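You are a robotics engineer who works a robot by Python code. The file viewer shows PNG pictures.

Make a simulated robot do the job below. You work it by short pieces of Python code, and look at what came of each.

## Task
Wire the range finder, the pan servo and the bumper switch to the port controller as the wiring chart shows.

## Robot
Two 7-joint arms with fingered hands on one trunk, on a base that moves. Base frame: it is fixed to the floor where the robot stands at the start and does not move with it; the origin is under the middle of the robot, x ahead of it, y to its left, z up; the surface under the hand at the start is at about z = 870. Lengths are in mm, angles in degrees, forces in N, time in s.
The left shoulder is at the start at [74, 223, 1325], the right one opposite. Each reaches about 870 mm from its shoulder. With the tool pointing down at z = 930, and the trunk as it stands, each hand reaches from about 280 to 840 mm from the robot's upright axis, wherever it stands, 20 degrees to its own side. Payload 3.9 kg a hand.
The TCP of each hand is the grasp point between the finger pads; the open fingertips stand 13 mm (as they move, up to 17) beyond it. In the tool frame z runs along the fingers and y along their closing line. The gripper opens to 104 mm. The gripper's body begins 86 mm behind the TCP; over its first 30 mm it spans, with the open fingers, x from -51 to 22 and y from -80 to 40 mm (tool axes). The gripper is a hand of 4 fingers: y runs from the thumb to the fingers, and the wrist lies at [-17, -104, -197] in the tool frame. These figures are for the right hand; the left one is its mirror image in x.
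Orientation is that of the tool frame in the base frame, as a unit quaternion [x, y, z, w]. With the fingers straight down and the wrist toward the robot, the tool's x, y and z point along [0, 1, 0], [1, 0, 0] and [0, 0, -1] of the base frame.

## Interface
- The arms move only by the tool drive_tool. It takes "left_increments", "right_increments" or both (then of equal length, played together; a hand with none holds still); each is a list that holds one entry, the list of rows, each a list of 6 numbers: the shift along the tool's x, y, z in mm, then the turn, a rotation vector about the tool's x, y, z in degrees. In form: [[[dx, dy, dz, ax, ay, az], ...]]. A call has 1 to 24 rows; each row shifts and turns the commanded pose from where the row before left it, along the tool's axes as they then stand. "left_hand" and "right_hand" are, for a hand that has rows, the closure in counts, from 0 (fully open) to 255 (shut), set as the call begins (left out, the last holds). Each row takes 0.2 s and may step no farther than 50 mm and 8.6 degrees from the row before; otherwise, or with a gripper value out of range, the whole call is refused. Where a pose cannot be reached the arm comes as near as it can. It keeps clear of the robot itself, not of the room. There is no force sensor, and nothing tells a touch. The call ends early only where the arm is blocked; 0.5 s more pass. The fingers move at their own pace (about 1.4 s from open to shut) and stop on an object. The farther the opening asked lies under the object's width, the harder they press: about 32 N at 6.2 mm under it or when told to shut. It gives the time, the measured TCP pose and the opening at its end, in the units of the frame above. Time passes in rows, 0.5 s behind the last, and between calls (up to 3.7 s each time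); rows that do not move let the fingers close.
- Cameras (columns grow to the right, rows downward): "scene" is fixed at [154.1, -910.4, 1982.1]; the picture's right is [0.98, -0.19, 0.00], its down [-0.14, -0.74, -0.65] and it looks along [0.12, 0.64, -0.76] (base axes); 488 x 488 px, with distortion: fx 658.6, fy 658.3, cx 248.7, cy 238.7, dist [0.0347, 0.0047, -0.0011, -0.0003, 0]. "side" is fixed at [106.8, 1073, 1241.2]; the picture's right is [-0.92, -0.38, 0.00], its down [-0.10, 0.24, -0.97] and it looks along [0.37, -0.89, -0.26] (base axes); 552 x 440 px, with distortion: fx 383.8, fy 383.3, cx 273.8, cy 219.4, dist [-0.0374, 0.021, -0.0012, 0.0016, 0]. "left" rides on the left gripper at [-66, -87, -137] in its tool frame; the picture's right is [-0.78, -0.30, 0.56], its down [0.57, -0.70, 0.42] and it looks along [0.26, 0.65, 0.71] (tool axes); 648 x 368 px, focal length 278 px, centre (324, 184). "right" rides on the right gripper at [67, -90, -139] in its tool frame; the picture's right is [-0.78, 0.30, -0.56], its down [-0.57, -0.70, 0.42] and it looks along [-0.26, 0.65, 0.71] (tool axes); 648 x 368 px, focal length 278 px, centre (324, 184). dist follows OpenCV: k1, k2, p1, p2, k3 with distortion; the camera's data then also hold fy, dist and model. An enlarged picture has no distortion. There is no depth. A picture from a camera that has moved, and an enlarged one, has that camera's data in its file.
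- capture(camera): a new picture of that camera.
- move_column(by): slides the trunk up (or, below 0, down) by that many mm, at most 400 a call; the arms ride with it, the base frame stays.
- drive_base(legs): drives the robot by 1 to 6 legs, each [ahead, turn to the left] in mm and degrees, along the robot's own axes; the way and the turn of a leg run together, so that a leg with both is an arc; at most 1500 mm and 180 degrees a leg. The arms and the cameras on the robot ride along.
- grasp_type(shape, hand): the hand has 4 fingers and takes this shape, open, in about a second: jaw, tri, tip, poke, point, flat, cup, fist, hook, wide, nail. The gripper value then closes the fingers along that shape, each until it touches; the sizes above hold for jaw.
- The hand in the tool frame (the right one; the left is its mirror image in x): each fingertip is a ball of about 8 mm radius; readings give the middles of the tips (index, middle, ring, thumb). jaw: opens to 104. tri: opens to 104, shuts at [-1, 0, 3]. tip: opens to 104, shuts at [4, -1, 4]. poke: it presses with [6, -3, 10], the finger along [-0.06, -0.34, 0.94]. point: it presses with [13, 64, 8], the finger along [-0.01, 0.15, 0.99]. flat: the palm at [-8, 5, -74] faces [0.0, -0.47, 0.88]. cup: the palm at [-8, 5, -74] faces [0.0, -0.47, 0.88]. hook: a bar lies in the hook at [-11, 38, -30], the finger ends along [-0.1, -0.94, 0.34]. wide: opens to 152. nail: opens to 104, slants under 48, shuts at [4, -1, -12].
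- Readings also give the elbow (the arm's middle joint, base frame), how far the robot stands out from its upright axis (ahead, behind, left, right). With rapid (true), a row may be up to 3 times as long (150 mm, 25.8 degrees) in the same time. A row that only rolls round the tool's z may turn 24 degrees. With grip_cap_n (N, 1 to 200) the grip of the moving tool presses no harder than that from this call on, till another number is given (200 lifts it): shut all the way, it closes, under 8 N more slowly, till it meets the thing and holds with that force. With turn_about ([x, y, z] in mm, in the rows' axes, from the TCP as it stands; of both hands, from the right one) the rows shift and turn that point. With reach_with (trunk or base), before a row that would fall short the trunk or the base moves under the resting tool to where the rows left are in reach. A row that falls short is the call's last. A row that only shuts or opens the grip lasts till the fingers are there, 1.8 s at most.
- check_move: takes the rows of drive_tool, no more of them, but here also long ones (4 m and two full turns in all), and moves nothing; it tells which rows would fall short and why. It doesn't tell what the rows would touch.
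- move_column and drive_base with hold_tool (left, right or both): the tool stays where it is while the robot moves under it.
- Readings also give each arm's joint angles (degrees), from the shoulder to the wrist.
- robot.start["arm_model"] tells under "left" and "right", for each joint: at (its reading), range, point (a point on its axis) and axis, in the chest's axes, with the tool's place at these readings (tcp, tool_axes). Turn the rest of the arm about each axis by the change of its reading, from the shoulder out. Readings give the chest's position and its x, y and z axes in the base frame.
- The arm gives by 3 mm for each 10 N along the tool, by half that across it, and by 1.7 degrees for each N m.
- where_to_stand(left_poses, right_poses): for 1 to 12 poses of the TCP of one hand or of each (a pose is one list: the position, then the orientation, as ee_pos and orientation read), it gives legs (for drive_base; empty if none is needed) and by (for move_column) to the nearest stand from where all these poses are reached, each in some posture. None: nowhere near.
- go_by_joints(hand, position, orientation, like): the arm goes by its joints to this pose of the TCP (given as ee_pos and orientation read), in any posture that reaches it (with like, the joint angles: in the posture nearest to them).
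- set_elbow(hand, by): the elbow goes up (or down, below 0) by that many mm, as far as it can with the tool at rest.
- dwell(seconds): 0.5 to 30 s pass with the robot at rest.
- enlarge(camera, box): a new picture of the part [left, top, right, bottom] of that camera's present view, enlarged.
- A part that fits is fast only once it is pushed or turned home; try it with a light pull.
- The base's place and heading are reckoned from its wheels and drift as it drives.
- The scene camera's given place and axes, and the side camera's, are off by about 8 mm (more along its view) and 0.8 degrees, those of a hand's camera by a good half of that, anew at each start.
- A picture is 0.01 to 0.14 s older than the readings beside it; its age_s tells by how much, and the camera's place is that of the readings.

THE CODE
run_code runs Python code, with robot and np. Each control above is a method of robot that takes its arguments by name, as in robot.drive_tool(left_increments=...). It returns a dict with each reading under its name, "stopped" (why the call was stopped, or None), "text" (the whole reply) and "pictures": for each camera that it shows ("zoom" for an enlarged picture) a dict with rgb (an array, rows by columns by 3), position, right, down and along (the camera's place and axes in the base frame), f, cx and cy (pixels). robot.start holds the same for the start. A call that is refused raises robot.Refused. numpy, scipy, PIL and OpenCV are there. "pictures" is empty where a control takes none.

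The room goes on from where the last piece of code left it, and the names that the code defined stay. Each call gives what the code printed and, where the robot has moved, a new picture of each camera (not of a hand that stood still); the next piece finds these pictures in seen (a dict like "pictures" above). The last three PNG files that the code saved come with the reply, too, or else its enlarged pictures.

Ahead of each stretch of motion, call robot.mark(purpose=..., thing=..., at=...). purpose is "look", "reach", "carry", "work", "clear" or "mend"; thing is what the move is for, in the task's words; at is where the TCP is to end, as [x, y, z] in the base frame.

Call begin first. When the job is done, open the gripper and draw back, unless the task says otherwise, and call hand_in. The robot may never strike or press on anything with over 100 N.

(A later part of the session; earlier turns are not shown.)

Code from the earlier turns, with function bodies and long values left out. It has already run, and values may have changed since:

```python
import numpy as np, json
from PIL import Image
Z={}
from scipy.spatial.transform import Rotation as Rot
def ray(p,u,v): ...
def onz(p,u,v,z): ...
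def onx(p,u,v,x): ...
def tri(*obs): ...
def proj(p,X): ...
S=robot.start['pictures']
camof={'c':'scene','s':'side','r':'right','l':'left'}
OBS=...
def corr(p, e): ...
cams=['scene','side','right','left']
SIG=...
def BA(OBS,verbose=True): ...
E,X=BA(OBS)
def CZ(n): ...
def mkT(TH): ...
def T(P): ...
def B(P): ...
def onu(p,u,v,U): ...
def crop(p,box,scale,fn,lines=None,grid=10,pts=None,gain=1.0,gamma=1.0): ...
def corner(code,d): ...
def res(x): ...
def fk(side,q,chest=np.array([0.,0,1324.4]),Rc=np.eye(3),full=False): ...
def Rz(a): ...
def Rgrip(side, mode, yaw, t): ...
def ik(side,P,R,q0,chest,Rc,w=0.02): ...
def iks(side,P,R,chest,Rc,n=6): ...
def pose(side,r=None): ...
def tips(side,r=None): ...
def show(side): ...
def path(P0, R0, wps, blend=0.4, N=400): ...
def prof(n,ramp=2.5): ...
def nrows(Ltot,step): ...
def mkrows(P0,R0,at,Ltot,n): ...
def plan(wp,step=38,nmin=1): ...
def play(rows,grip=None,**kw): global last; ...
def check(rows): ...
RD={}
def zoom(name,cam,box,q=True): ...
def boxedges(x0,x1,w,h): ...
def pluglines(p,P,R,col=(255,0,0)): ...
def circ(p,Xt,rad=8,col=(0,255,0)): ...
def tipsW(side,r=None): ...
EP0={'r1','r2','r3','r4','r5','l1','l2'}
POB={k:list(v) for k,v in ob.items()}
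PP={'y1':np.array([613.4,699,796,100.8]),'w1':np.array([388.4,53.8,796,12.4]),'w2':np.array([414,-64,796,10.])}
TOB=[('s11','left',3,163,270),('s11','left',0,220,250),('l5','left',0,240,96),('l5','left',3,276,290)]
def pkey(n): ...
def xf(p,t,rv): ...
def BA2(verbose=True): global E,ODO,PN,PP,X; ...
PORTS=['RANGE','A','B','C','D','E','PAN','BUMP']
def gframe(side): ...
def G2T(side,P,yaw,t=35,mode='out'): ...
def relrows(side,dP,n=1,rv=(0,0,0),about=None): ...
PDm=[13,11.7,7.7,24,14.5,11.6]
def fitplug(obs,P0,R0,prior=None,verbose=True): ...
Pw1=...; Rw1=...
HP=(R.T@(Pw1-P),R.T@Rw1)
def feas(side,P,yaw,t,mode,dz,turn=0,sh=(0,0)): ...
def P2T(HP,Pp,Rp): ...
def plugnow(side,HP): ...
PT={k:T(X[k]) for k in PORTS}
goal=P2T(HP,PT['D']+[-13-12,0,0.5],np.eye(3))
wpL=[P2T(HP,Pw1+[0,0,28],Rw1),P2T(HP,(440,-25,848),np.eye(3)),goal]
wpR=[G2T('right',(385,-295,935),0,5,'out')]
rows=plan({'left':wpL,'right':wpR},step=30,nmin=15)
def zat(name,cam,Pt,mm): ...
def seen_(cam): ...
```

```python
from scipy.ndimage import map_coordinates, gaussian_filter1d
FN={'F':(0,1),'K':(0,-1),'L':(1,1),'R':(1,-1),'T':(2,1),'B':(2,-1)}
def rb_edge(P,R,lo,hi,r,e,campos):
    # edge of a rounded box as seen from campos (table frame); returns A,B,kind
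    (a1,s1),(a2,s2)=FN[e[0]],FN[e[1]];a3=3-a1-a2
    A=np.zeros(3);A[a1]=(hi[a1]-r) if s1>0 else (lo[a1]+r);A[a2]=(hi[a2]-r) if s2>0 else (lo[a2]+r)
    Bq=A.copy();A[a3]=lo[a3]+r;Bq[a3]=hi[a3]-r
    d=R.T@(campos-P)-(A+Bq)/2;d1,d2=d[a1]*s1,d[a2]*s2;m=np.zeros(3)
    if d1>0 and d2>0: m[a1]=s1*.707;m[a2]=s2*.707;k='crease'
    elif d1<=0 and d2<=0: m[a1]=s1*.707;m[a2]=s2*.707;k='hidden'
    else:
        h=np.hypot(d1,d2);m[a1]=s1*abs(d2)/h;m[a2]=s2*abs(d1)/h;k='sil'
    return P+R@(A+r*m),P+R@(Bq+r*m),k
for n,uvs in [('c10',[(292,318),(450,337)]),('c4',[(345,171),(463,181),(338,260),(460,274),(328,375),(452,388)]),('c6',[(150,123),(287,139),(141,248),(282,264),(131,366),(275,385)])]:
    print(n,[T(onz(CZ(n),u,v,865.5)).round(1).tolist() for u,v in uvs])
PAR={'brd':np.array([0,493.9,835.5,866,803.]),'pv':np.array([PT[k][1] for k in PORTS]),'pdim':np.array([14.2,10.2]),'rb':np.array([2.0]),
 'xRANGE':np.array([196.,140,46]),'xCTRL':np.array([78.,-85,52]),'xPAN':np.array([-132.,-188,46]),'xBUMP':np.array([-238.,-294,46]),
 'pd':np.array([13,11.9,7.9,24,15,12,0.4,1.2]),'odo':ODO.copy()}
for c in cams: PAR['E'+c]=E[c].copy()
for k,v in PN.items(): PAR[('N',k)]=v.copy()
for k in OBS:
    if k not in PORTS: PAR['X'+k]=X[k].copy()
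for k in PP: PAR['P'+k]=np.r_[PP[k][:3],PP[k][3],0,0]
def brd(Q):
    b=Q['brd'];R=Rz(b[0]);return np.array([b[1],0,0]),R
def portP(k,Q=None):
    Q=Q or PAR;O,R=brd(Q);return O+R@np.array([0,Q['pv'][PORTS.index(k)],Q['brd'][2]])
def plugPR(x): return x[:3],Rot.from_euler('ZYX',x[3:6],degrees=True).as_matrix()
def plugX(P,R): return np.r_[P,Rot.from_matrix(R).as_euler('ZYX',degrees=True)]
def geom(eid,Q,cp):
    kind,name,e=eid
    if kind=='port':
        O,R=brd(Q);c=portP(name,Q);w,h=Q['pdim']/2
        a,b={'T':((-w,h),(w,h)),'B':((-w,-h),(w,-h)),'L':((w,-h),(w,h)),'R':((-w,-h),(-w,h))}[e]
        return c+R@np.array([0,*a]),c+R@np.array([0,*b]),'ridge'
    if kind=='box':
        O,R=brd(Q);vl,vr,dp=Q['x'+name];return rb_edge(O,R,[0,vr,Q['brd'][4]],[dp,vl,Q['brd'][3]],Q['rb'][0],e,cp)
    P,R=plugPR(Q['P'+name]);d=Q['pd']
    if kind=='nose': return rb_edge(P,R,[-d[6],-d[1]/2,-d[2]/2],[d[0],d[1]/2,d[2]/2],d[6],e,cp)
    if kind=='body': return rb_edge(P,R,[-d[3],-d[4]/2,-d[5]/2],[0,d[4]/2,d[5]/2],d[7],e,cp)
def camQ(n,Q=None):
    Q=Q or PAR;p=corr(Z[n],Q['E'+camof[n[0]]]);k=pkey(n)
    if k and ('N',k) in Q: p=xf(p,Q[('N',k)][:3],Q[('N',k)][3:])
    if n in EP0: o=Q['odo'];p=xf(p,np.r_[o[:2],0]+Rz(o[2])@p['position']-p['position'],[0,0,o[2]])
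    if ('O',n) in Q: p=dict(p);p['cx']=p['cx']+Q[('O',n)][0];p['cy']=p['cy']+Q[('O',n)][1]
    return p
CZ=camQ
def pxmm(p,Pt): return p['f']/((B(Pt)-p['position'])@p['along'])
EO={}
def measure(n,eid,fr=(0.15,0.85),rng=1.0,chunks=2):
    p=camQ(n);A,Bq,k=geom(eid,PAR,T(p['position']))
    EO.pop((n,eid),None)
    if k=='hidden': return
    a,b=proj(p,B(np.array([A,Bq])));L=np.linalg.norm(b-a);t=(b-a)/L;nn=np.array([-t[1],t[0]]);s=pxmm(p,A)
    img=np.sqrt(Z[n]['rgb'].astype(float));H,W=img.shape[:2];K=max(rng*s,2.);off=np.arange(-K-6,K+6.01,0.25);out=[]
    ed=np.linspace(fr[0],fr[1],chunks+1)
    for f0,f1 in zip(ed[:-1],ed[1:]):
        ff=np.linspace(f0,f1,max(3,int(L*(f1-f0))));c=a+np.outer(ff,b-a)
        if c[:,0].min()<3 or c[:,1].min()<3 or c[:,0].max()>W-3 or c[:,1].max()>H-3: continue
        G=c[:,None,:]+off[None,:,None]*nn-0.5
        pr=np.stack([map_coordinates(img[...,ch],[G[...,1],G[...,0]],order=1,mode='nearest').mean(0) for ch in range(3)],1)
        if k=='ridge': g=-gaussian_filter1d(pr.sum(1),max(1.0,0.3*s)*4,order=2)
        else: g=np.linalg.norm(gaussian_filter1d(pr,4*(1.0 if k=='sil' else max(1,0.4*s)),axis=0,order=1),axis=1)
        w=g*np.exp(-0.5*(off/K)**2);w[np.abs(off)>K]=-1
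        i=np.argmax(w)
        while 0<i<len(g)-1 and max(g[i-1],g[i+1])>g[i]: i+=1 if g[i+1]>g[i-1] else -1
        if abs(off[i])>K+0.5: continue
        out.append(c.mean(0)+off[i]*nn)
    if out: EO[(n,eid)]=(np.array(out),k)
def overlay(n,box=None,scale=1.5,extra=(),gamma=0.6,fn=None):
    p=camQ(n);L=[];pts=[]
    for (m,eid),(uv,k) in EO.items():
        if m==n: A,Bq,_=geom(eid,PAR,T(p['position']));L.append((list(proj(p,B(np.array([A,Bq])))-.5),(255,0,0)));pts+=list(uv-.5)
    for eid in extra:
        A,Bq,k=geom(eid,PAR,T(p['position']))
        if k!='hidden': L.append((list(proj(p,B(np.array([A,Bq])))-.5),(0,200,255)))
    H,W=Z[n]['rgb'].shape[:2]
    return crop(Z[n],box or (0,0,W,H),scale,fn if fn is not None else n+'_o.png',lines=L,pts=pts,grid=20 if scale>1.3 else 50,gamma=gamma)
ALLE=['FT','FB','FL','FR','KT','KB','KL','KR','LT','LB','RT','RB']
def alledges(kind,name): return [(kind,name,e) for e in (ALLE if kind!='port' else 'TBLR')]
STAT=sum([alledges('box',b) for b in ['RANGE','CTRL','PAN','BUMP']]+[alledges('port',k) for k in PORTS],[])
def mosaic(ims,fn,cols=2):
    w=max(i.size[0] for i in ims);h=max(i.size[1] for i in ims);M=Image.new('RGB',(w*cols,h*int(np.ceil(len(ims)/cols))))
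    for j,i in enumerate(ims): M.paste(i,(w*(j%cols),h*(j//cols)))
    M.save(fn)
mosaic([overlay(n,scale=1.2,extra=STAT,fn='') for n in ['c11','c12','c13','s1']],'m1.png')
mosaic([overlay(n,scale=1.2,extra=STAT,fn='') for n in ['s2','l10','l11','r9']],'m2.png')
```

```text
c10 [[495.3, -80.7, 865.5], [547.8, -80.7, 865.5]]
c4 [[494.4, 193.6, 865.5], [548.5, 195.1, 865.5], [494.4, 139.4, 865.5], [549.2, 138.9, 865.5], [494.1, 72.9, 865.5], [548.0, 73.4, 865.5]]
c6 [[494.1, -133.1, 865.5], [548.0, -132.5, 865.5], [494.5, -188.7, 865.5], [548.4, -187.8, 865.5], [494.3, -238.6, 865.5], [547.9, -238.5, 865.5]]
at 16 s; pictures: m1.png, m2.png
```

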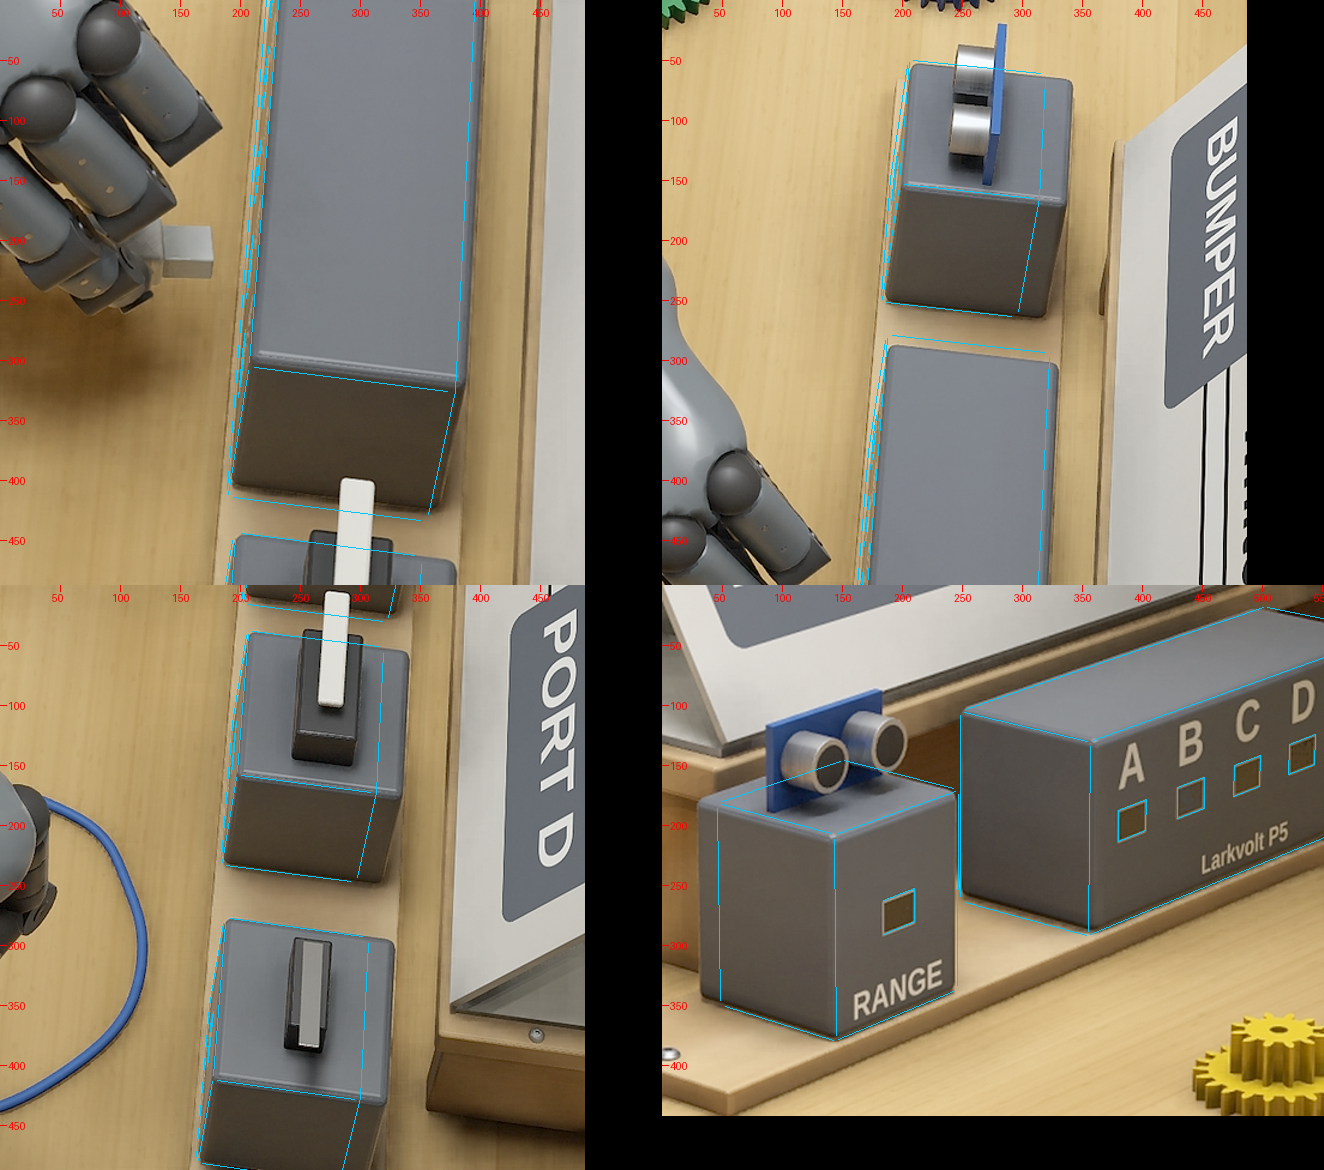

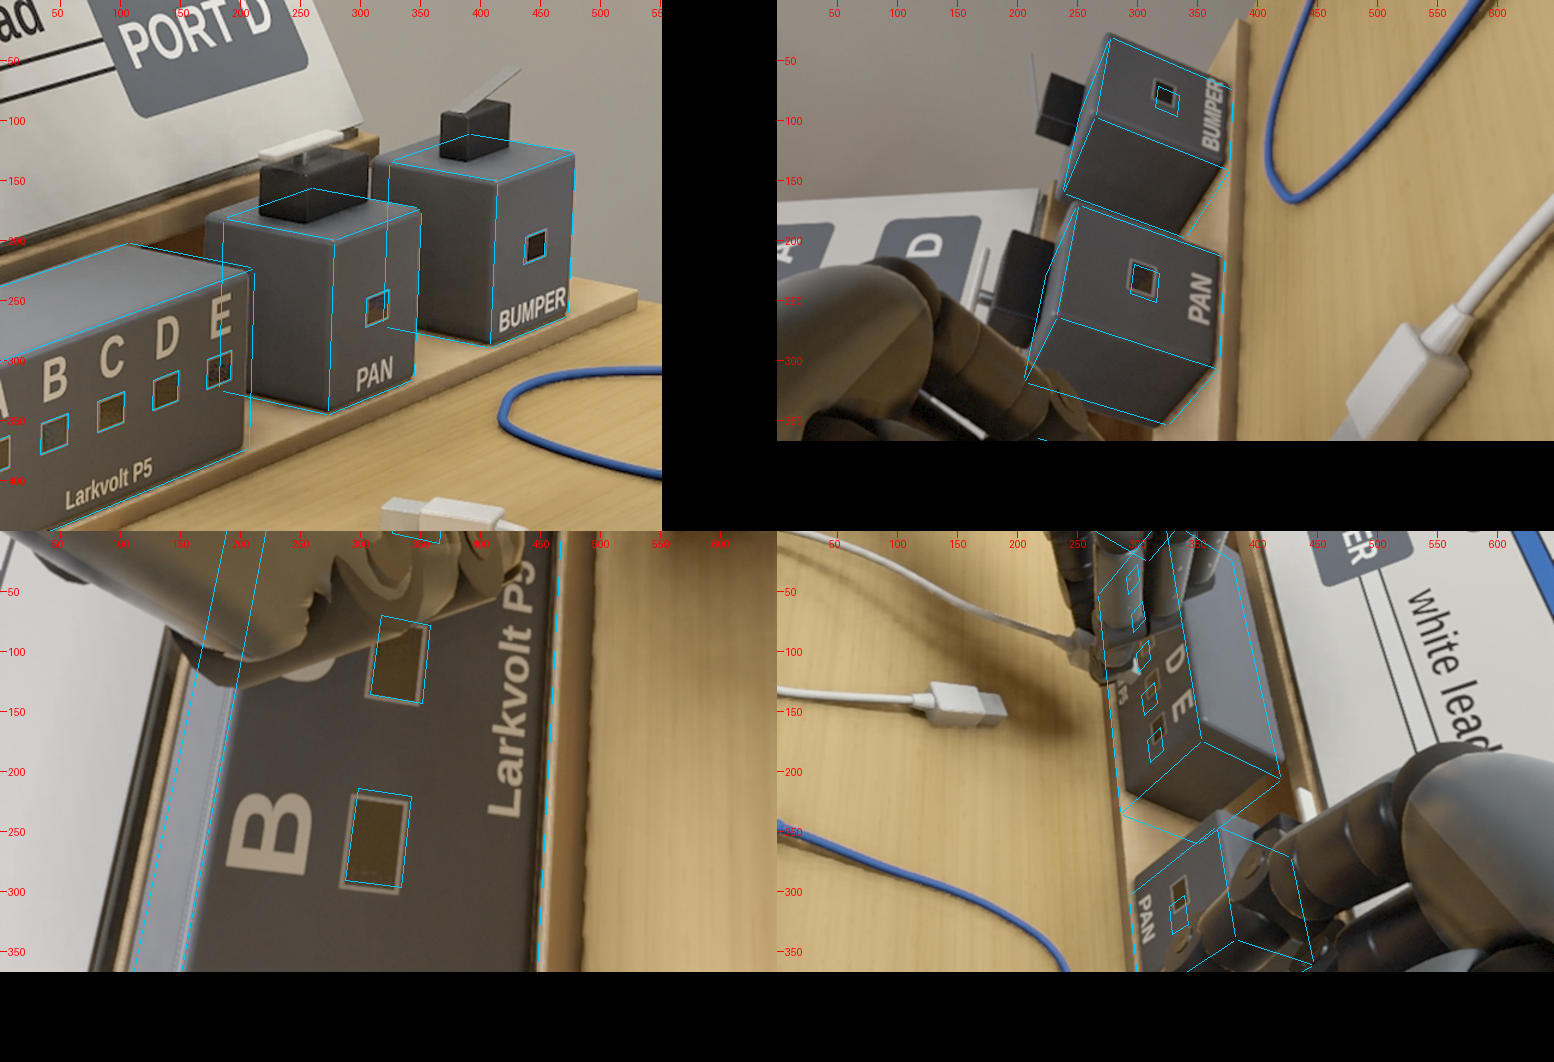

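```python
for b,v in dict(RANGE=[195,139.5,54],CTRL=[73.2,-80.5,54],PAN=[-132.6,-188.2,54],BUMP=[-238.5,-294,54]).items(): PAR['x'+b]=np.array(v,float)
OBS['PAN']+=[('l10',304,231),('r9',335,302)];OBS['BUMP']+=[('l10',322,77)];OBS['B']+=[('l11',311,261)];OBS['E']+=[('r9',317,164)];OBS['D']+=[('r9',313,126)]
PRI={}
def solve(free=None,pics=None,verbose=True,nfev=15,extra=None):
    ok=lambda n:(pics is None or n in pics)
    used=set([o[0] for k in OBS for o in OBS[k]]+[o[0] for k in POB for o in POB[k]]+[o[0] for o in TOB]+[k[0] for k in EO]);used={n for n in used if ok(n)}
    for n in used:
        if pkey(n) and ('N',pkey(n)) not in PAR: PAR[('N',pkey(n))]=np.zeros(6)
    free=list(PAR) if free is None else free
    sl={};i=0
    for k in free: sl[k]=slice(i,i+len(PAR[k]));i+=len(PAR[k])
    x0=np.concatenate([PAR[k] for k in free]).astype(float)
    def unp(x):
        Q=dict(PAR);Q.update({k:x[sl[k]] for k in free});return Q
    def picres(n,Q,lab=None):
        p=camQ(n,Q);cp=T(p['position']);r=[]
        def add(l,e):
            r.append(e)
            if lab is not None and np.abs(e).max()>3: lab.append((l,np.round(e,1).tolist()))
        for k in OBS:
            for m,u,v in OBS[k]:
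                if m==n: add((k,n),(proj(p,B(portP(k,Q)) if k in PORTS else Q['X'+k])[0]-[u,v])/(1.5 if k in PORTS else 1.0))
        for k in POB:
            for m,c,u,v in POB[k]:
                if m==n: P,R=plugPR(Q['P'+k]);add((k,n,c),(proj(p,B(P+R@corner(c,PDm)))[0]-[u,v])/2.0)
        for m,sd_,i,u,v in TOB:
            if m==n: Pt=tipsW(sd_,RD[n])[i];add(('tip',n,i),(proj(p,B(Pt))[0]-[u,v])/(3*pxmm(p,Pt)))
        for (m,eid),(uv,k) in EO.items():
            if m==n:
                A,Bq,_=geom(eid,Q,cp);a,b=proj(p,B(np.array([A,Bq])));t=(b-a)/np.linalg.norm(b-a)
                add((n,eid),((uv-a)@[-t[1],t[0]])/(max(0.5,0.08*pxmm(p,A))*(2.5 if k=='crease' else 1)))
        return np.concatenate(r)
    def prires(Q):
        r=[np.zeros(1)]
        for k in free:
            if k in PRI: r.append((Q[k]-PRI[k][0])/PRI[k][1])
            elif isinstance(k,tuple) and k[0]=='N': r.append(Q[k]/[.6,.6,.6,.08,.08,.08])
            elif isinstance(k,tuple) and k[0]=='O': r.append(Q[k]/10)
            else: r.append((Q[k]-PAR[k])/30)
        if 'pv' in free:
            r.append(np.diff(Q['pv'][1:6],2)/0.05)
            r.append(np.array([(Q['x'+b][:2].mean()-Q['pv'][PORTS.index(k)])/0.1 for b,k in [('RANGE','RANGE'),('CTRL','C'),('PAN','PAN'),('BUMP','BUMP')]]))
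        if extra: r.append(extra(Q))
        return np.concatenate(r)
    used=sorted(used)
    def deps(n):
        d={'E'+camof[n[0]],('N',pkey(n)),('O',n),'odo' if n in EP0 else None}
        for k in OBS:
            if any(o[0]==n for o in OBS[k]): d|={'brd','pv'} if k in PORTS else {'X'+k}
        for k in POB:
            if any(o[0]==n for o in POB[k]): d.add('P'+k)
        for (m,eid) in EO:
            if m==n: d|={'port':{'brd','pv','pdim'},'box':{'brd','rb','x'+eid[1]}}.get(eid[0],{'pd','P'+eid[1]})
        return d
    D={n:deps(n) for n in used}
    x=x0.copy()
    for it in range(nfev):
        Q=unp(x);parts=[picres(n,Q) for n in used]+[prires(Q)];r=np.concatenate(parts);o=np.r_[0,np.cumsum([len(a) for a in parts])]
        J=np.zeros((len(r),len(x)))
        for k in free:
            for j in range(sl[k].start,sl[k].stop):
                xx=x.copy();xx[j]+=1e-3;Qq=unp(xx)
                for ii,n in enumerate(used):
                    if k in D[n]: J[o[ii]:o[ii+1],j]=(picres(n,Qq)-parts[ii])/1e-3
                J[o[-2]:,j]=(prires(Qq)-parts[-1])/1e-3
        dx=np.zeros(len(x))
        for _ in range(12):
            w=1/(1+((r+J@dx)/2.)**2);w[o[-2]:]=1
            if it==0 and _<3: w=np.sqrt(w)
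            Hs=J.T@(w[:,None]*J);dx=-np.linalg.solve(Hs,J.T@(w*r))
        x+=dx
        if np.abs(dx).max()<0.02: break
    PAR.update({k:x[sl[k]].copy() for k in free});sd=np.sqrt(np.diag(np.linalg.inv(Hs)))
    global SD;SD={k:sd[sl[k]] for k in free}
    if verbose:
        lab=[];rr=np.concatenate([picres(n,PAR,lab) for n in used]);print('med res',np.median(np.abs(rr)).round(2),'n',len(rr),'outliers',lab)
for c in cams: PRI['E'+c]=(np.zeros(6),SIG[c])
PRI['odo']=(np.zeros(3),np.array([2,2,.3]));PRI['pd']=(np.array([13,11.9,7.9,24,15,12,0.4,1.2]),np.array([.4,.4,.4,.5,.5,.5,.2,.3]));PRI['rb']=(np.array([2.]),np.array([.5]))
for k in PP: PRI['P'+k]=(PAR['P'+k].copy(),np.array([30,30,30,30,.5,.5]))
solve()
def meas_static(rng):
    for n,ps in dict(s1=['RANGE','A','B','C','D'],s2=['B','C','D','E','PAN','BUMP'],l10=['PAN','BUMP'],l11=['B'],r9=['D','E','PAN'],l1=['RANGE'],r7=['PAN']).items():
        for k in ps:
            for e in 'TBLR': measure(n,('port',k,e),rng=rng,chunks=1 if n[0]!='l' else 2)
    for e in 'LB': measure('l11',('port','C',e),rng=rng)
    for n,L in dict(c11=[('CTRL','KT'),('CTRL','FT'),('CTRL','RT'),('CTRL','KR'),('CTRL','KB'),('CTRL','FR')],c12=[('RANGE','FT'),('RANGE','KB'),('RANGE','KR'),('RANGE','FR'),('RANGE','RT'),('CTRL','LT'),('CTRL','FT')],
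        c13=[('PAN','FT'),('PAN','KR'),('PAN','FR'),('PAN','RT'),('BUMP','LT'),('BUMP','FT'),('BUMP','RT')],
        s1=[('RANGE','FL'),('RANGE','KR'),('RANGE','LT'),('RANGE','KT'),('CTRL','FT'),('CTRL','KT'),('CTRL','LT')],s2=[('BUMP','KR'),('BUMP','KT'),('PAN','KT'),('CTRL','KT')],l10=[('BUMP','KR'),('BUMP','KT'),('PAN','KT'),('PAN','KR')],
        l1=[('RANGE','KR'),('RANGE','RT'),('RANGE','FL'),('RANGE','KT'),('RANGE','LT')],r9=[('CTRL','RT'),('CTRL','FT')]).items():
        for b,e in L:
            if (n,e) not in[('c11','KT')]: measure(n,('box',b,e),rng=rng*1.3,chunks=3,fr=(0.05,0.4) if (n,e)==('r9','FT') else (.1,.9))
    measure('c12',('box','RANGE','LT'),fr=(.72,.95),rng=rng*1.3);measure('c13',('box','PAN','LT'),fr=(.72,.95),rng=rng*1.3)
meas_static(1.2);solve();meas_static(0.7);solve()
for k in PAR:
    if not(isinstance(k,str) and k[0]=='X'): print(k if isinstance(k,str) else k[1][0],np.round(PAR[k],2).tolist())
mosaic([overlay(n,scale=1.2,fn='') for n in ['c11','c12','c13','s1']],'m1.png')
mosaic([overlay(n,scale=1.2,fn='') for n in ['s2','l10','l11','r9']],'m2.png')
```

```text
med res 0.31 n 300 outliers []
med res 0.37 n 513 outliers [(('c11', ('box', 'CTRL', 'KR')), [-1.0, -3.5, -0.6]), (('c12', ('box', 'RANGE', 'KB')), [0.9, -0.1, -9.1]), (('c12', ('box', 'RANGE', 'LT')), [-5.0, -5.2]), (('c13', ('box', 'BUMP', 'FT')), [-3.1, 0.5, 0.5]), (('s1', ('box', 'CTRL', 'FT')), [-1.6, -9.0])]
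med res 0.35 n 514 outliers []
brd [-0.41, 489.06, 840.37, 868.85, 819.15]
pv [169.09, 58.91, 28.82, -1.28, -31.37, -61.47, -156.84, -261.88]
pdim [13.66, 9.79]
rb [3.27]
xRANGE [197.03, 141.1, 54.3]
xCTRL [76.92, -79.51, 54.35]
xPAN [-128.78, -184.89, 54.43]
xBUMP [-233.96, -289.69, 54.6]
pd [13.0, 11.9, 7.9, 24.0, 15.0, 12.0, 0.4, 1.2]
odo [-0.14, -0.44, -0.14]
Escene [-6.64, 10.46, 12.64, 0.56, -0.38, 0.36]
Eside [-6.0, 0.1, 2.0, -0.48, 0.47, 0.72]
Eright [-1.81, -4.16, -8.31, 0.21, -0.09, 0.38]
Eleft [1.22, -1.89, -15.64, 0.05, -0.45, -0.03]
left [-0.34, 0.23, -0.53, 0.03, 0.03, -0.0]
left [-0.2, -0.06, 0.14, 0.0, 0.02, 0.0]
left [0.14, 0.41, 0.35, 0.03, -0.04, 0.04]
right [0.39, 0.39, 0.01, 0.05, -0.05, -0.02]
right [0.19, 0.02, 0.04, -0.01, -0.03, -0.03]
Py1 [611.45, 695.89, 807.2, 100.52, -0.14, 0.12]
Pw1 [385.65, 56.14, 805.63, 12.13, 0.26, -0.38]
Pw2 [409.66, -61.75, 805.94, 12.07, 0.39, -0.08]
left [0.13, -0.28, 0.04, -0.01, -0.01, -0.03]
right [-0.07, -0.52, 0.06, -0.07, 0.01, 0.03]
at 16 s; pictures: m1.png, m2.png
```

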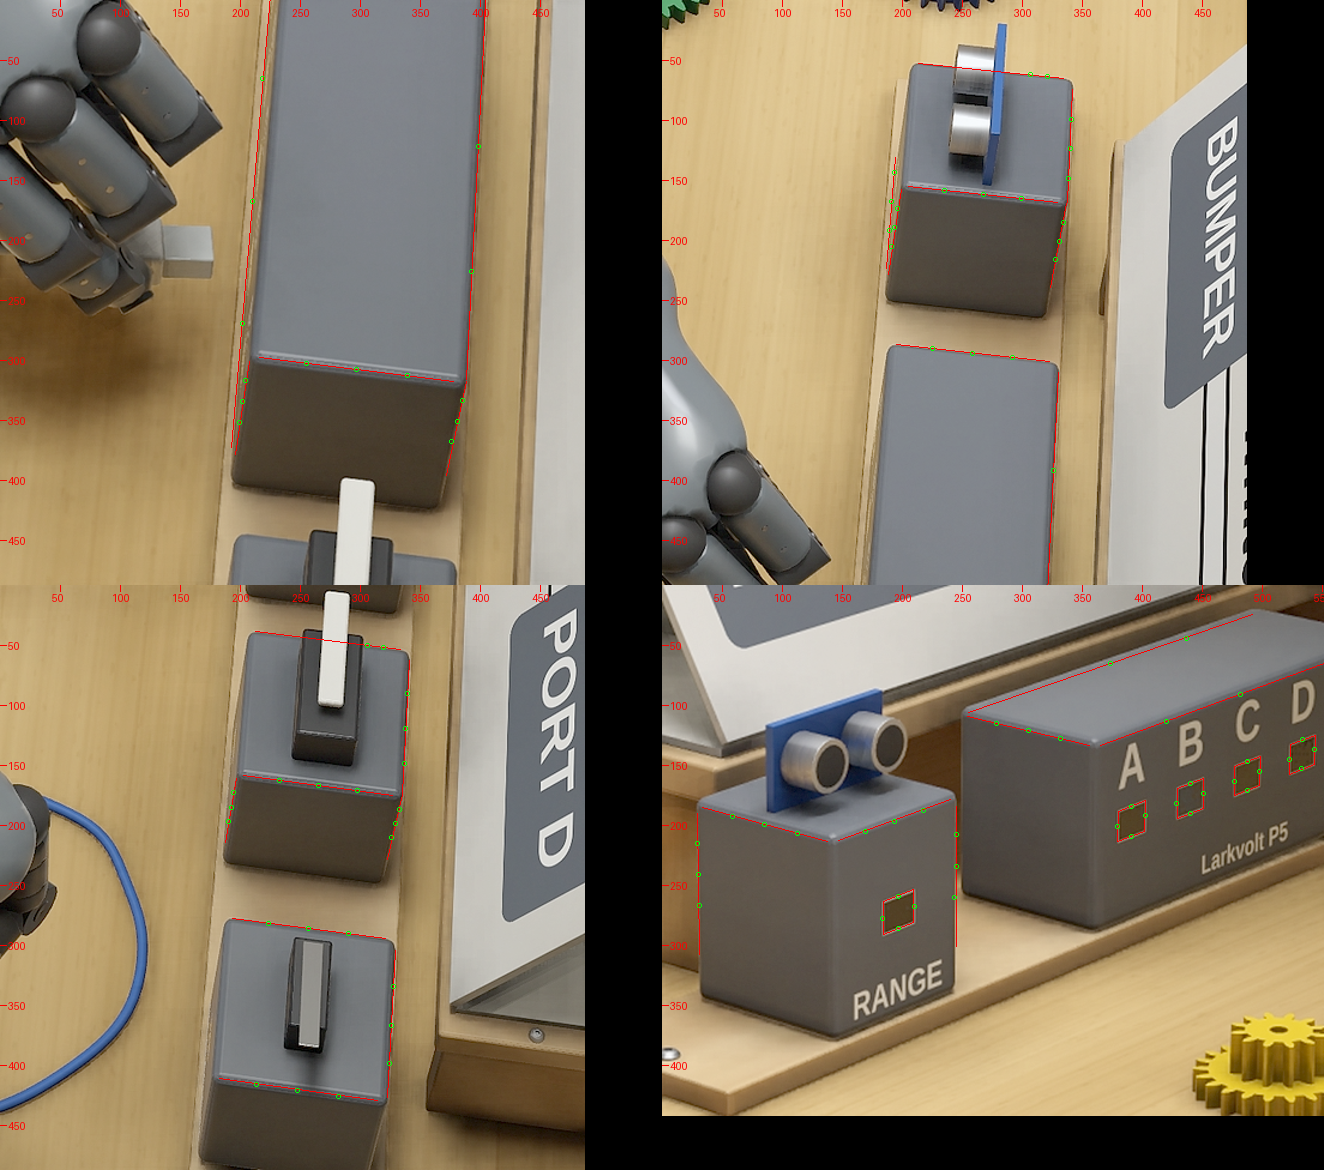

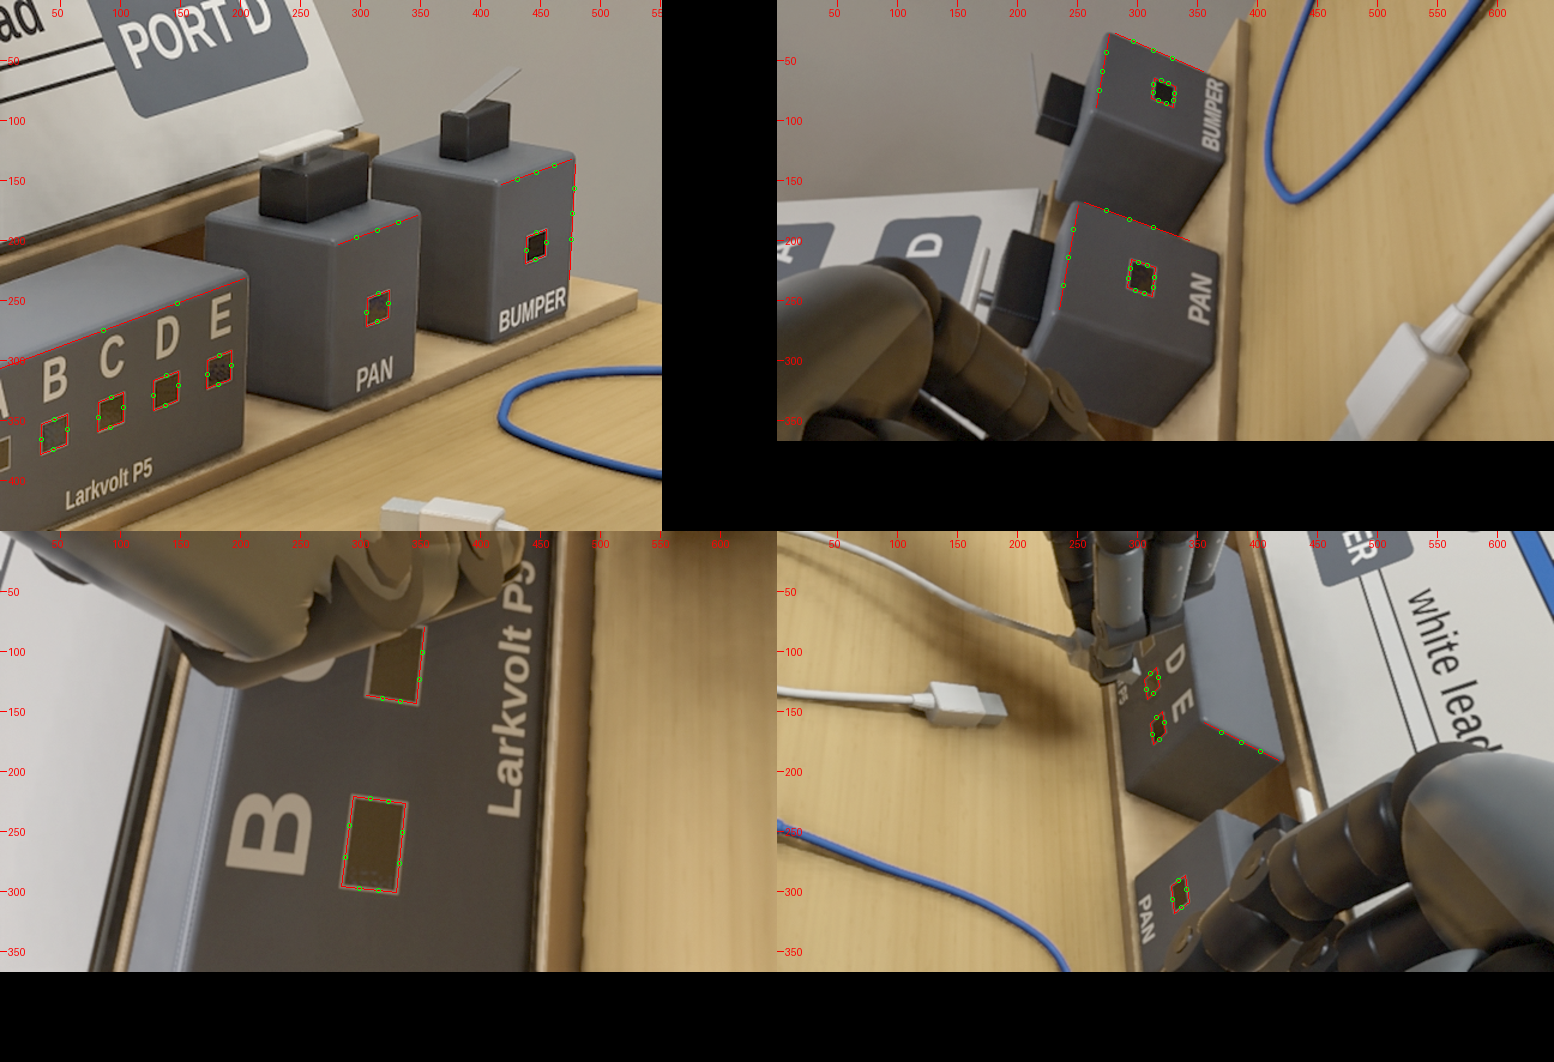

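```python
for k in list(EO):
    if k[1][0]=='box' and (EO[k][1]=='crease' or k[1][2]=='KB'): del EO[k]
PAR['brd'][4]=806;PAR['brd'][3]=870.5;PAR['rb'][0]=2.0;PRI['rb']=(np.array([2.]),np.array([.4]))
measure('s2',('box','CTRL','FT'),rng=1.5,fr=(.1,.35),chunks=2);measure('s2',('box','CTRL','RT'),rng=1.5,fr=(.35,.9));measure('s1',('box','CTRL','FT'),rng=1.5,fr=(.1,.9),chunks=3)
measure('s2',('box','BUMP','RT'),rng=1.5,fr=(.1,.4));measure('s1',('box','RANGE','FT'),rng=1.5,fr=(.65,.95))
measure('l10',('box','BUMP','RT'),rng=1.5,fr=(.05,.25));measure('l10',('box','BUMP','FL'),rng=1.5,fr=(.7,.95))
measure('l1',('box','RANGE','FT'),rng=1.5,fr=(.1,.9));measure('l1',('box','RANGE','RT'),rng=1.5,fr=(.1,.5));measure('r9',('box','CTRL','FT'),rng=1.5,fr=(.05,.4));measure('r9',('box','PAN','KL'),rng=1.5,fr=(.2,.9));measure('r9',('box','PAN','LT'),rng=1.5,fr=(.1,.5))
for k in list(EO):
    if k[1][0]=='box' and EO[k][1]=='crease': del EO[k]
solve()
def pp():
    for k in PAR:
        if isinstance(k,str) and k[0] not in 'XP': print(k,np.round(PAR[k],2).tolist())
pp()
def seen_(cam):
    return S[cam] if cam in('scene','side') else robot.capture(camera=cam)['pictures'][cam]
def zat(name,cam,Pt,mm):
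    p=corr(seen_(cam),PAR['E'+cam]);Pw=B(Pt);u,v=proj(p,Pw)[0];h=mm/2*p['f']/((Pw-p['position'])@p['along'])
    H,W=p['rgb'].shape[:2];hw=h*W/H
    return zoom(name,cam,[max(0,u-hw),max(0,v-h),min(W,u+hw),min(H,v+h)])
zat('r10','right',(480,-33,840),75);zat('c14','scene',(480,-33,840),110);zat('l12','left',(455,-32,838),42)
P,R=plugnow('left',HP);PAR['Ph']=plugX(P,R);print(PAR['Ph'])
ex=alledges('nose','h')+alledges('body','h')+alledges('port','D')
def around(n,Pt,mm):
    p=camQ(n);u,v=proj(p,B(Pt))[0];h=mm/2*pxmm(p,Pt);return tuple(int(a) for a in (u-h,v-h,u+h,v+h)),640/(2*h)
def ov(n,Pt,mm=50,extra=(),gamma=.6): 
    b,s=around(n,Pt,mm);return overlay(n,b,s,extra=extra,fn='',gamma=gamma)
mosaic([ov(n,(468,-32,839),55 if n[0]!='l' else 40) for n in ['s16','c14','r10','l12']],'m1.png')
```

```text
med res 0.33 n 471 outliers []
brd [-0.44, 489.39, 839.43, 869.71, 806.0]
pv [168.66, 58.67, 28.63, -1.41, -31.45, -61.48, -156.73, -261.53]
pdim [13.64, 9.78]
rb [2.66]
xRANGE [196.28, 141.1, 54.23]
xCTRL [76.2, -79.05, 54.28]
xPAN [-129.29, -184.25, 54.38]
xBUMP [-234.44, -288.52, 54.52]
pd [13.0, 11.9, 7.9, 24.0, 15.0, 12.0, 0.4, 1.2]
odo [-0.16, -0.48, -0.18]
Escene [-7.7, 3.95, 9.49, 0.31, -0.34, 0.38]
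Eside [-5.4, -1.49, 3.02, -0.59, 0.44, 0.66]
Eright [-2.14, -4.28, -7.43, 0.14, -0.12, 0.44]
Eleft [1.93, -1.52, -14.81, 0.08, -0.47, -0.02]
[469.6 -31.5 835.2   0.1   0.1   0.3]
at 16 s; pictures: m1.png
```

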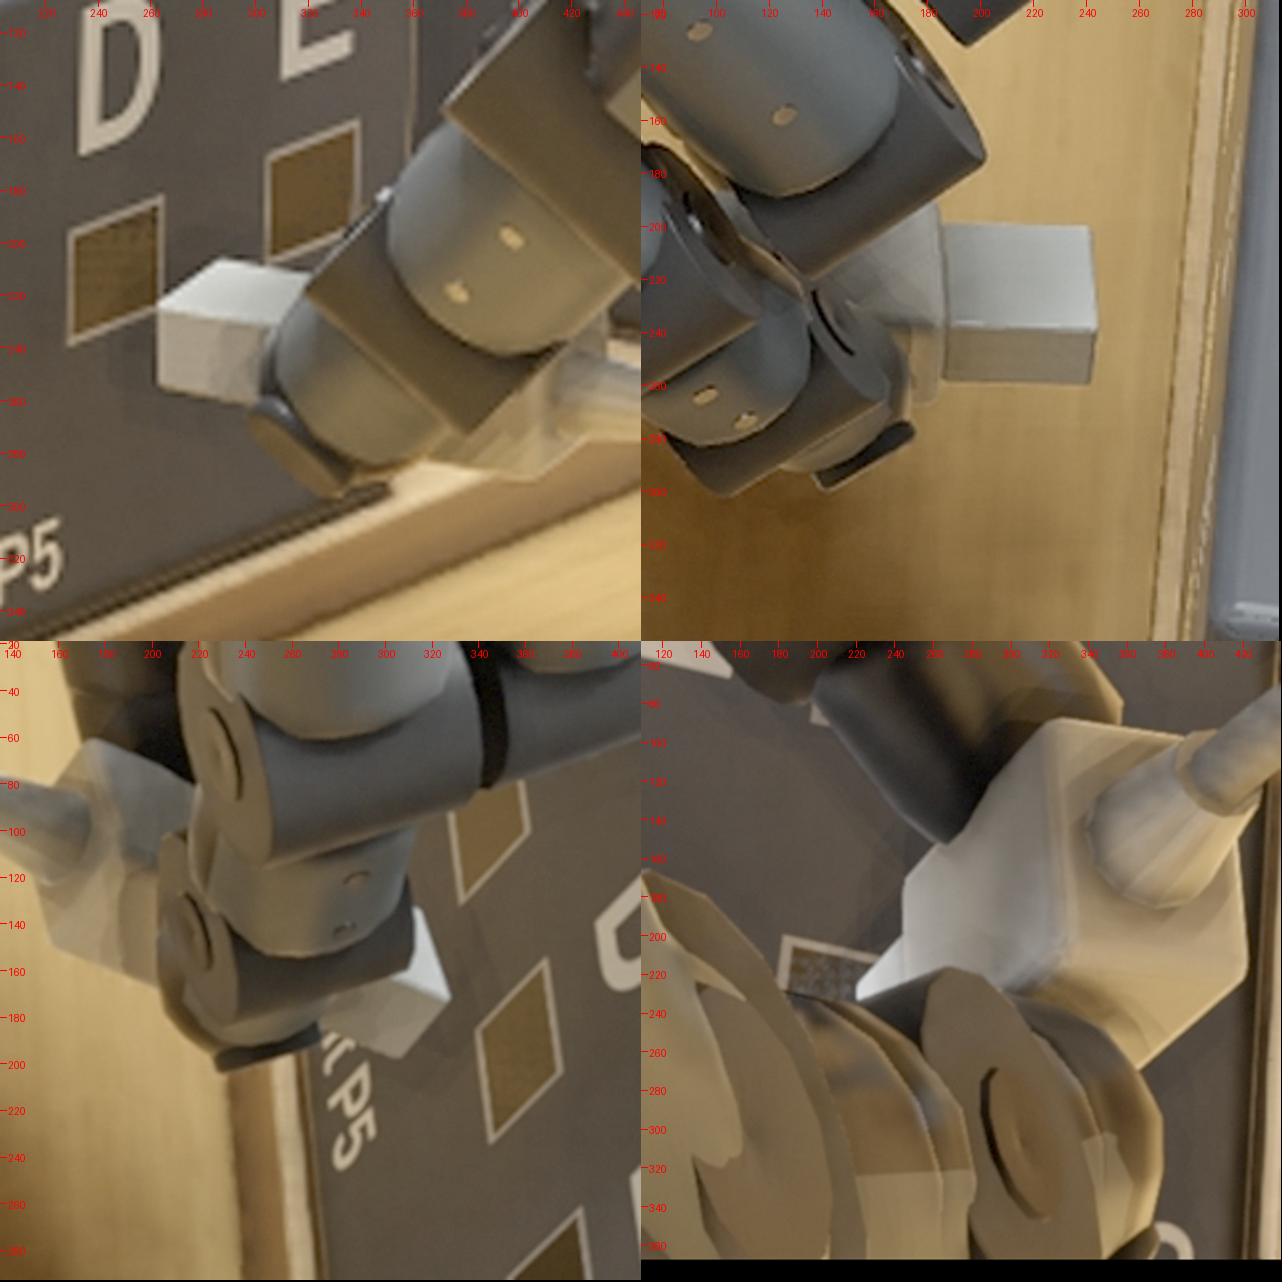

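```python
POB['h']=[('s16','nFLT',262,224),('s16','nFLB',262,255),('s16','nFRT',288,206),('s16','bRLB',404,291),('c14','nFLT',241,200),('c14','nFRT',244,238),('c14','nFRB',241,260),('c14','nRRT',187,238),('c14','nRRB',187,259),('c14','nRLT',186,199),('r10','nFRT',329,172),('r10','nFRB',307,198),('r10','nFLT',313,133),('l12','bRRT',320,86),('l12','bRLB',423,219),('l12','bFRT',243,170)]
solve(['Ph'],pics={'s16','c14','r10','l12'});print(PAR['Ph'])
def mp(n,name,spec,rng=0.8):
    for s in spec.split():
        a=s.split(':');kind={'n':'nose','b':'body'}[a[0][0]];fr=tuple(float(x) for x in a[1].split(',')) if len(a)>1 else (.15,.85)
        measure(n,(kind,name,a[0][1:]),fr=fr,rng=rng)
def mport(n,k,es='TBLR',rng=0.8,fr=(.15,.85)):
    for e in es: measure(n,('port',k,e),rng=rng,fr=fr)
def m_all(rng):
    mp('s16','h','nFL nFT nLT:.4,.95 nLB:.45,.95 nRT:.4,.95 bLB:.05,.25',rng);mport('s16','D','TBL',rng);mport('s16','C',rng=rng);mport('s16','E','TL',rng)
    mp('c14','h','nFT nFR nLT nRT nRB',rng)
    mp('r10','h','nFT nFR nRB:.5,.95 bRB:.05,.35 bKB bKL bLT:.05,.25',rng);mport('r10','D',rng=rng);mport('r10','E',rng=rng);mport('r10','C','R',rng)
    mp('l12','h','bKR:.1,.5 bKB:.6,.95 bLB:.05,.5 bRT:.75,.98 bFT:.05,.35 nRT:.3,.9',rng);mport('l12','D','R',rng,fr=(.3,.9))
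m_all(1.0);solve(['Ph'],pics={'s16','c14','r10','l12'});m_all(0.5);del POB['h']
solve();pp();print(np.round(PAR['Ph'],2).tolist(),SD['Ph'].round(2).tolist())
def rel(name,port):
    P,R=plugPR(PAR['P'+name]);O,Rb=brd(PAR);tip=P+R@[PAR['pd'][0],0,0]
    d=Rb.T@(tip-portP(port));a=Rot.from_matrix(Rb.T@R).as_euler('ZYX',degrees=True);print('tip-port',np.round(d,2).tolist(),'ypr',a.round(2).tolist());return d,a
rel('h','D')
mosaic([ov(n,(468,-32,839),55 if n[0]!='l' else 40) for n in ['s16','c14','r10','l12']],'m1.png')
```

```text
med res 0.37 n 32 outliers []
[466.  -29.2 837.9   6.5   0.1  -4.8]
med res 0.83 n 118 outliers [(('r10', ('nose', 'h', 'RB')), [4.0, -2.1]), (('r10', ('body', 'h', 'RB')), [-4.8, -5.9]), (('r10', ('body', 'h', 'KB')), [6.5, 6.0]), (('r10', ('body', 'h', 'KL')), [0.4, 4.0]), (('s16', ('body', 'h', 'LB')), [-0.9, 3.5])]
med res 0.33 n 555 outliers [(('r10', ('nose', 'h', 'RB')), [6.2, 0.0])]
brd [-0.43, 489.48, 839.53, 869.74, 806.0]
pv [168.36, 58.38, 28.36, -1.67, -31.7, -61.73, -156.78, -261.52]
pdim [13.63, 9.77]
rb [2.66]
xRANGE [195.97, 140.8, 54.22]
xCTRL [76.01, -79.33, 54.21]
xPAN [-129.34, -184.27, 54.28]
xBUMP [-234.39, -288.55, 54.4]
pd [12.78, 11.66, 7.95, 24.08, 14.99, 11.89, 0.44, 1.25]
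odo [-0.25, -0.18, -0.19]
Escene [-7.11, 3.48, 10.05, 0.29, -0.36, 0.41]
Eside [-5.1, -1.53, 4.06, -0.59, 0.43, 0.66]
Eright [-2.95, -4.71, -7.88, 0.1, 0.04, 0.32]
Eleft [1.11, -1.36, -14.24, 0.11, -0.31, -0.1]
[466.34, -29.38, 837.85, 6.22, 0.27, -5.99] [0.72, 0.71, 1.14, 0.25, 0.17, 0.55]
tip-port [-10.23, 3.63, -1.74] ypr [6.65, 0.27, -5.99]
at 16 s; pictures: m1.png
```

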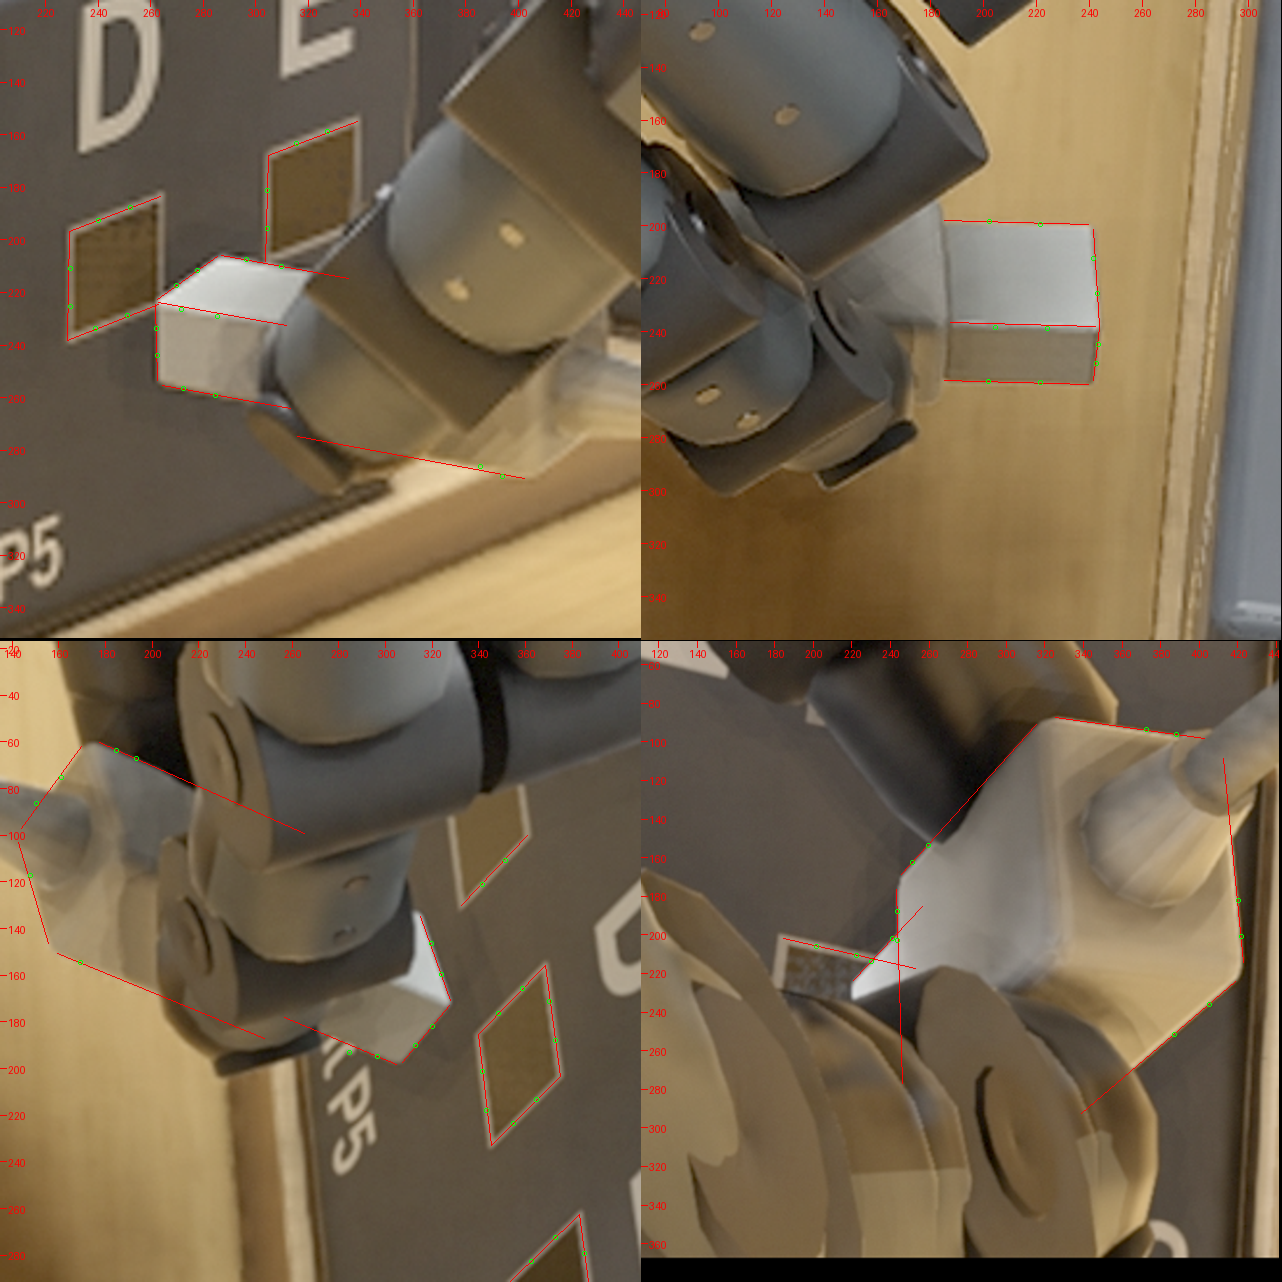

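```python
def align(side,name,port,gap,n=4,off=(0,0)):
    P,R=plugPR(PAR['P'+name]);O,Rb=brd(PAR);tip=P+R@[PAR['pd'][0],0,0];tgt=portP(port)+Rb@[-gap,off[0],off[1]]
    rv=np.degrees(Rot.from_matrix(Rb@R.T).as_rotvec())
    return relrows(side,tgt-tip,n,rv,about=tip),plugX(tgt-Rb@[PAR['pd'][0],0,0],Rb)
def endpos(side,rows):
    P,R=pose(side)
    for r in rows: P=P+R@np.array(r[:3]);R=R@Rot.from_rotvec(np.radians(r[3:])).as_matrix()
    return B(P).tolist()
rows,pred=align('left','h','D',2.5)
robot.mark(purpose='carry',thing='white lead to port D',at=endpos('left',rows))
play({'left':rows})
PAR['Ph2']=pred.copy()
zat('s17','side',(480,-32,840),75);zat('r11','right',(480,-32,840),75);zat('c15','scene',(480,-32,840),110);zat('l13','left',(466,-32,838),45)
def m_all(rng):
    mp('s17','h2','nFL nFT nLT:.4,.95 nLB:.45,.95 nRT:.4,.95',rng);mport('s17','D','TL',rng);mport('s17','C',rng=rng)
    mp('c15','h2','nFT nFR nLT nRT nRB',rng)
    mp('r11','h2','nFT:.1,.6 nFR nRB:.6,.95 bLT:.05,.25',rng);mport('r11','D','TR',rng=rng);mport('r11','E',rng=rng)
    mp('l13','h2','bKR:.1,.5 bKB:.6,.95 bLB:.05,.5 bRT:.75,.98 bFT:.05,.35',rng)
pics={'s17','r11','c15','l13'}
def loc(name,pics,fn,rngs=(1.0,0.5)):
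    for n in pics:
        if pkey(n) and ('N',pkey(n)) not in PAR: PAR[('N',pkey(n))]=np.zeros(6)
    fr=['P'+name]+list({('N',pkey(n)) for n in pics if pkey(n)})
    allp=set(pics)|{n for n in Z if Z[n] is not None and pkey(n) and ('N',pkey(n)) in fr}
    for g in rngs: fn(g);solve(fr,pics=allp,verbose=(g==rngs[-1]))
    print('sd',SD['P'+name].round(2).tolist())
loc('h2',pics,m_all);rel('h2','D')
mosaic([ov(n,(474,-32,839),55 if n[0]!='l' else 42) for n in ['s17','c15','r11','l13']],'m1.png')
```

```text
left P [462.7 -30.9 848.2] w 10.5 tips [-8.1, 10.8, 3.4] [1.2, -14.1, 2.4] q [-0.1, 22.7, -49.1, 119.4, 4.2, -45.3, -27.2] stop None chest [-0.6, -0.1, 1224.6]
med res 0.49 n 116 outliers [(('r10', ('nose', 'h', 'RB')), [5.8, -0.4]), (('r11', ('body', 'h2', 'LT')), [0.0, -5.5])]
sd [0.05, 0.06, 0.05, 0.3, 0.25, 0.58]
tip-port [-2.51, 0.07, -0.58] ypr [-1.12, -0.31, 1.29]
at 17 s; pictures: scene, left, side, m1.png
```

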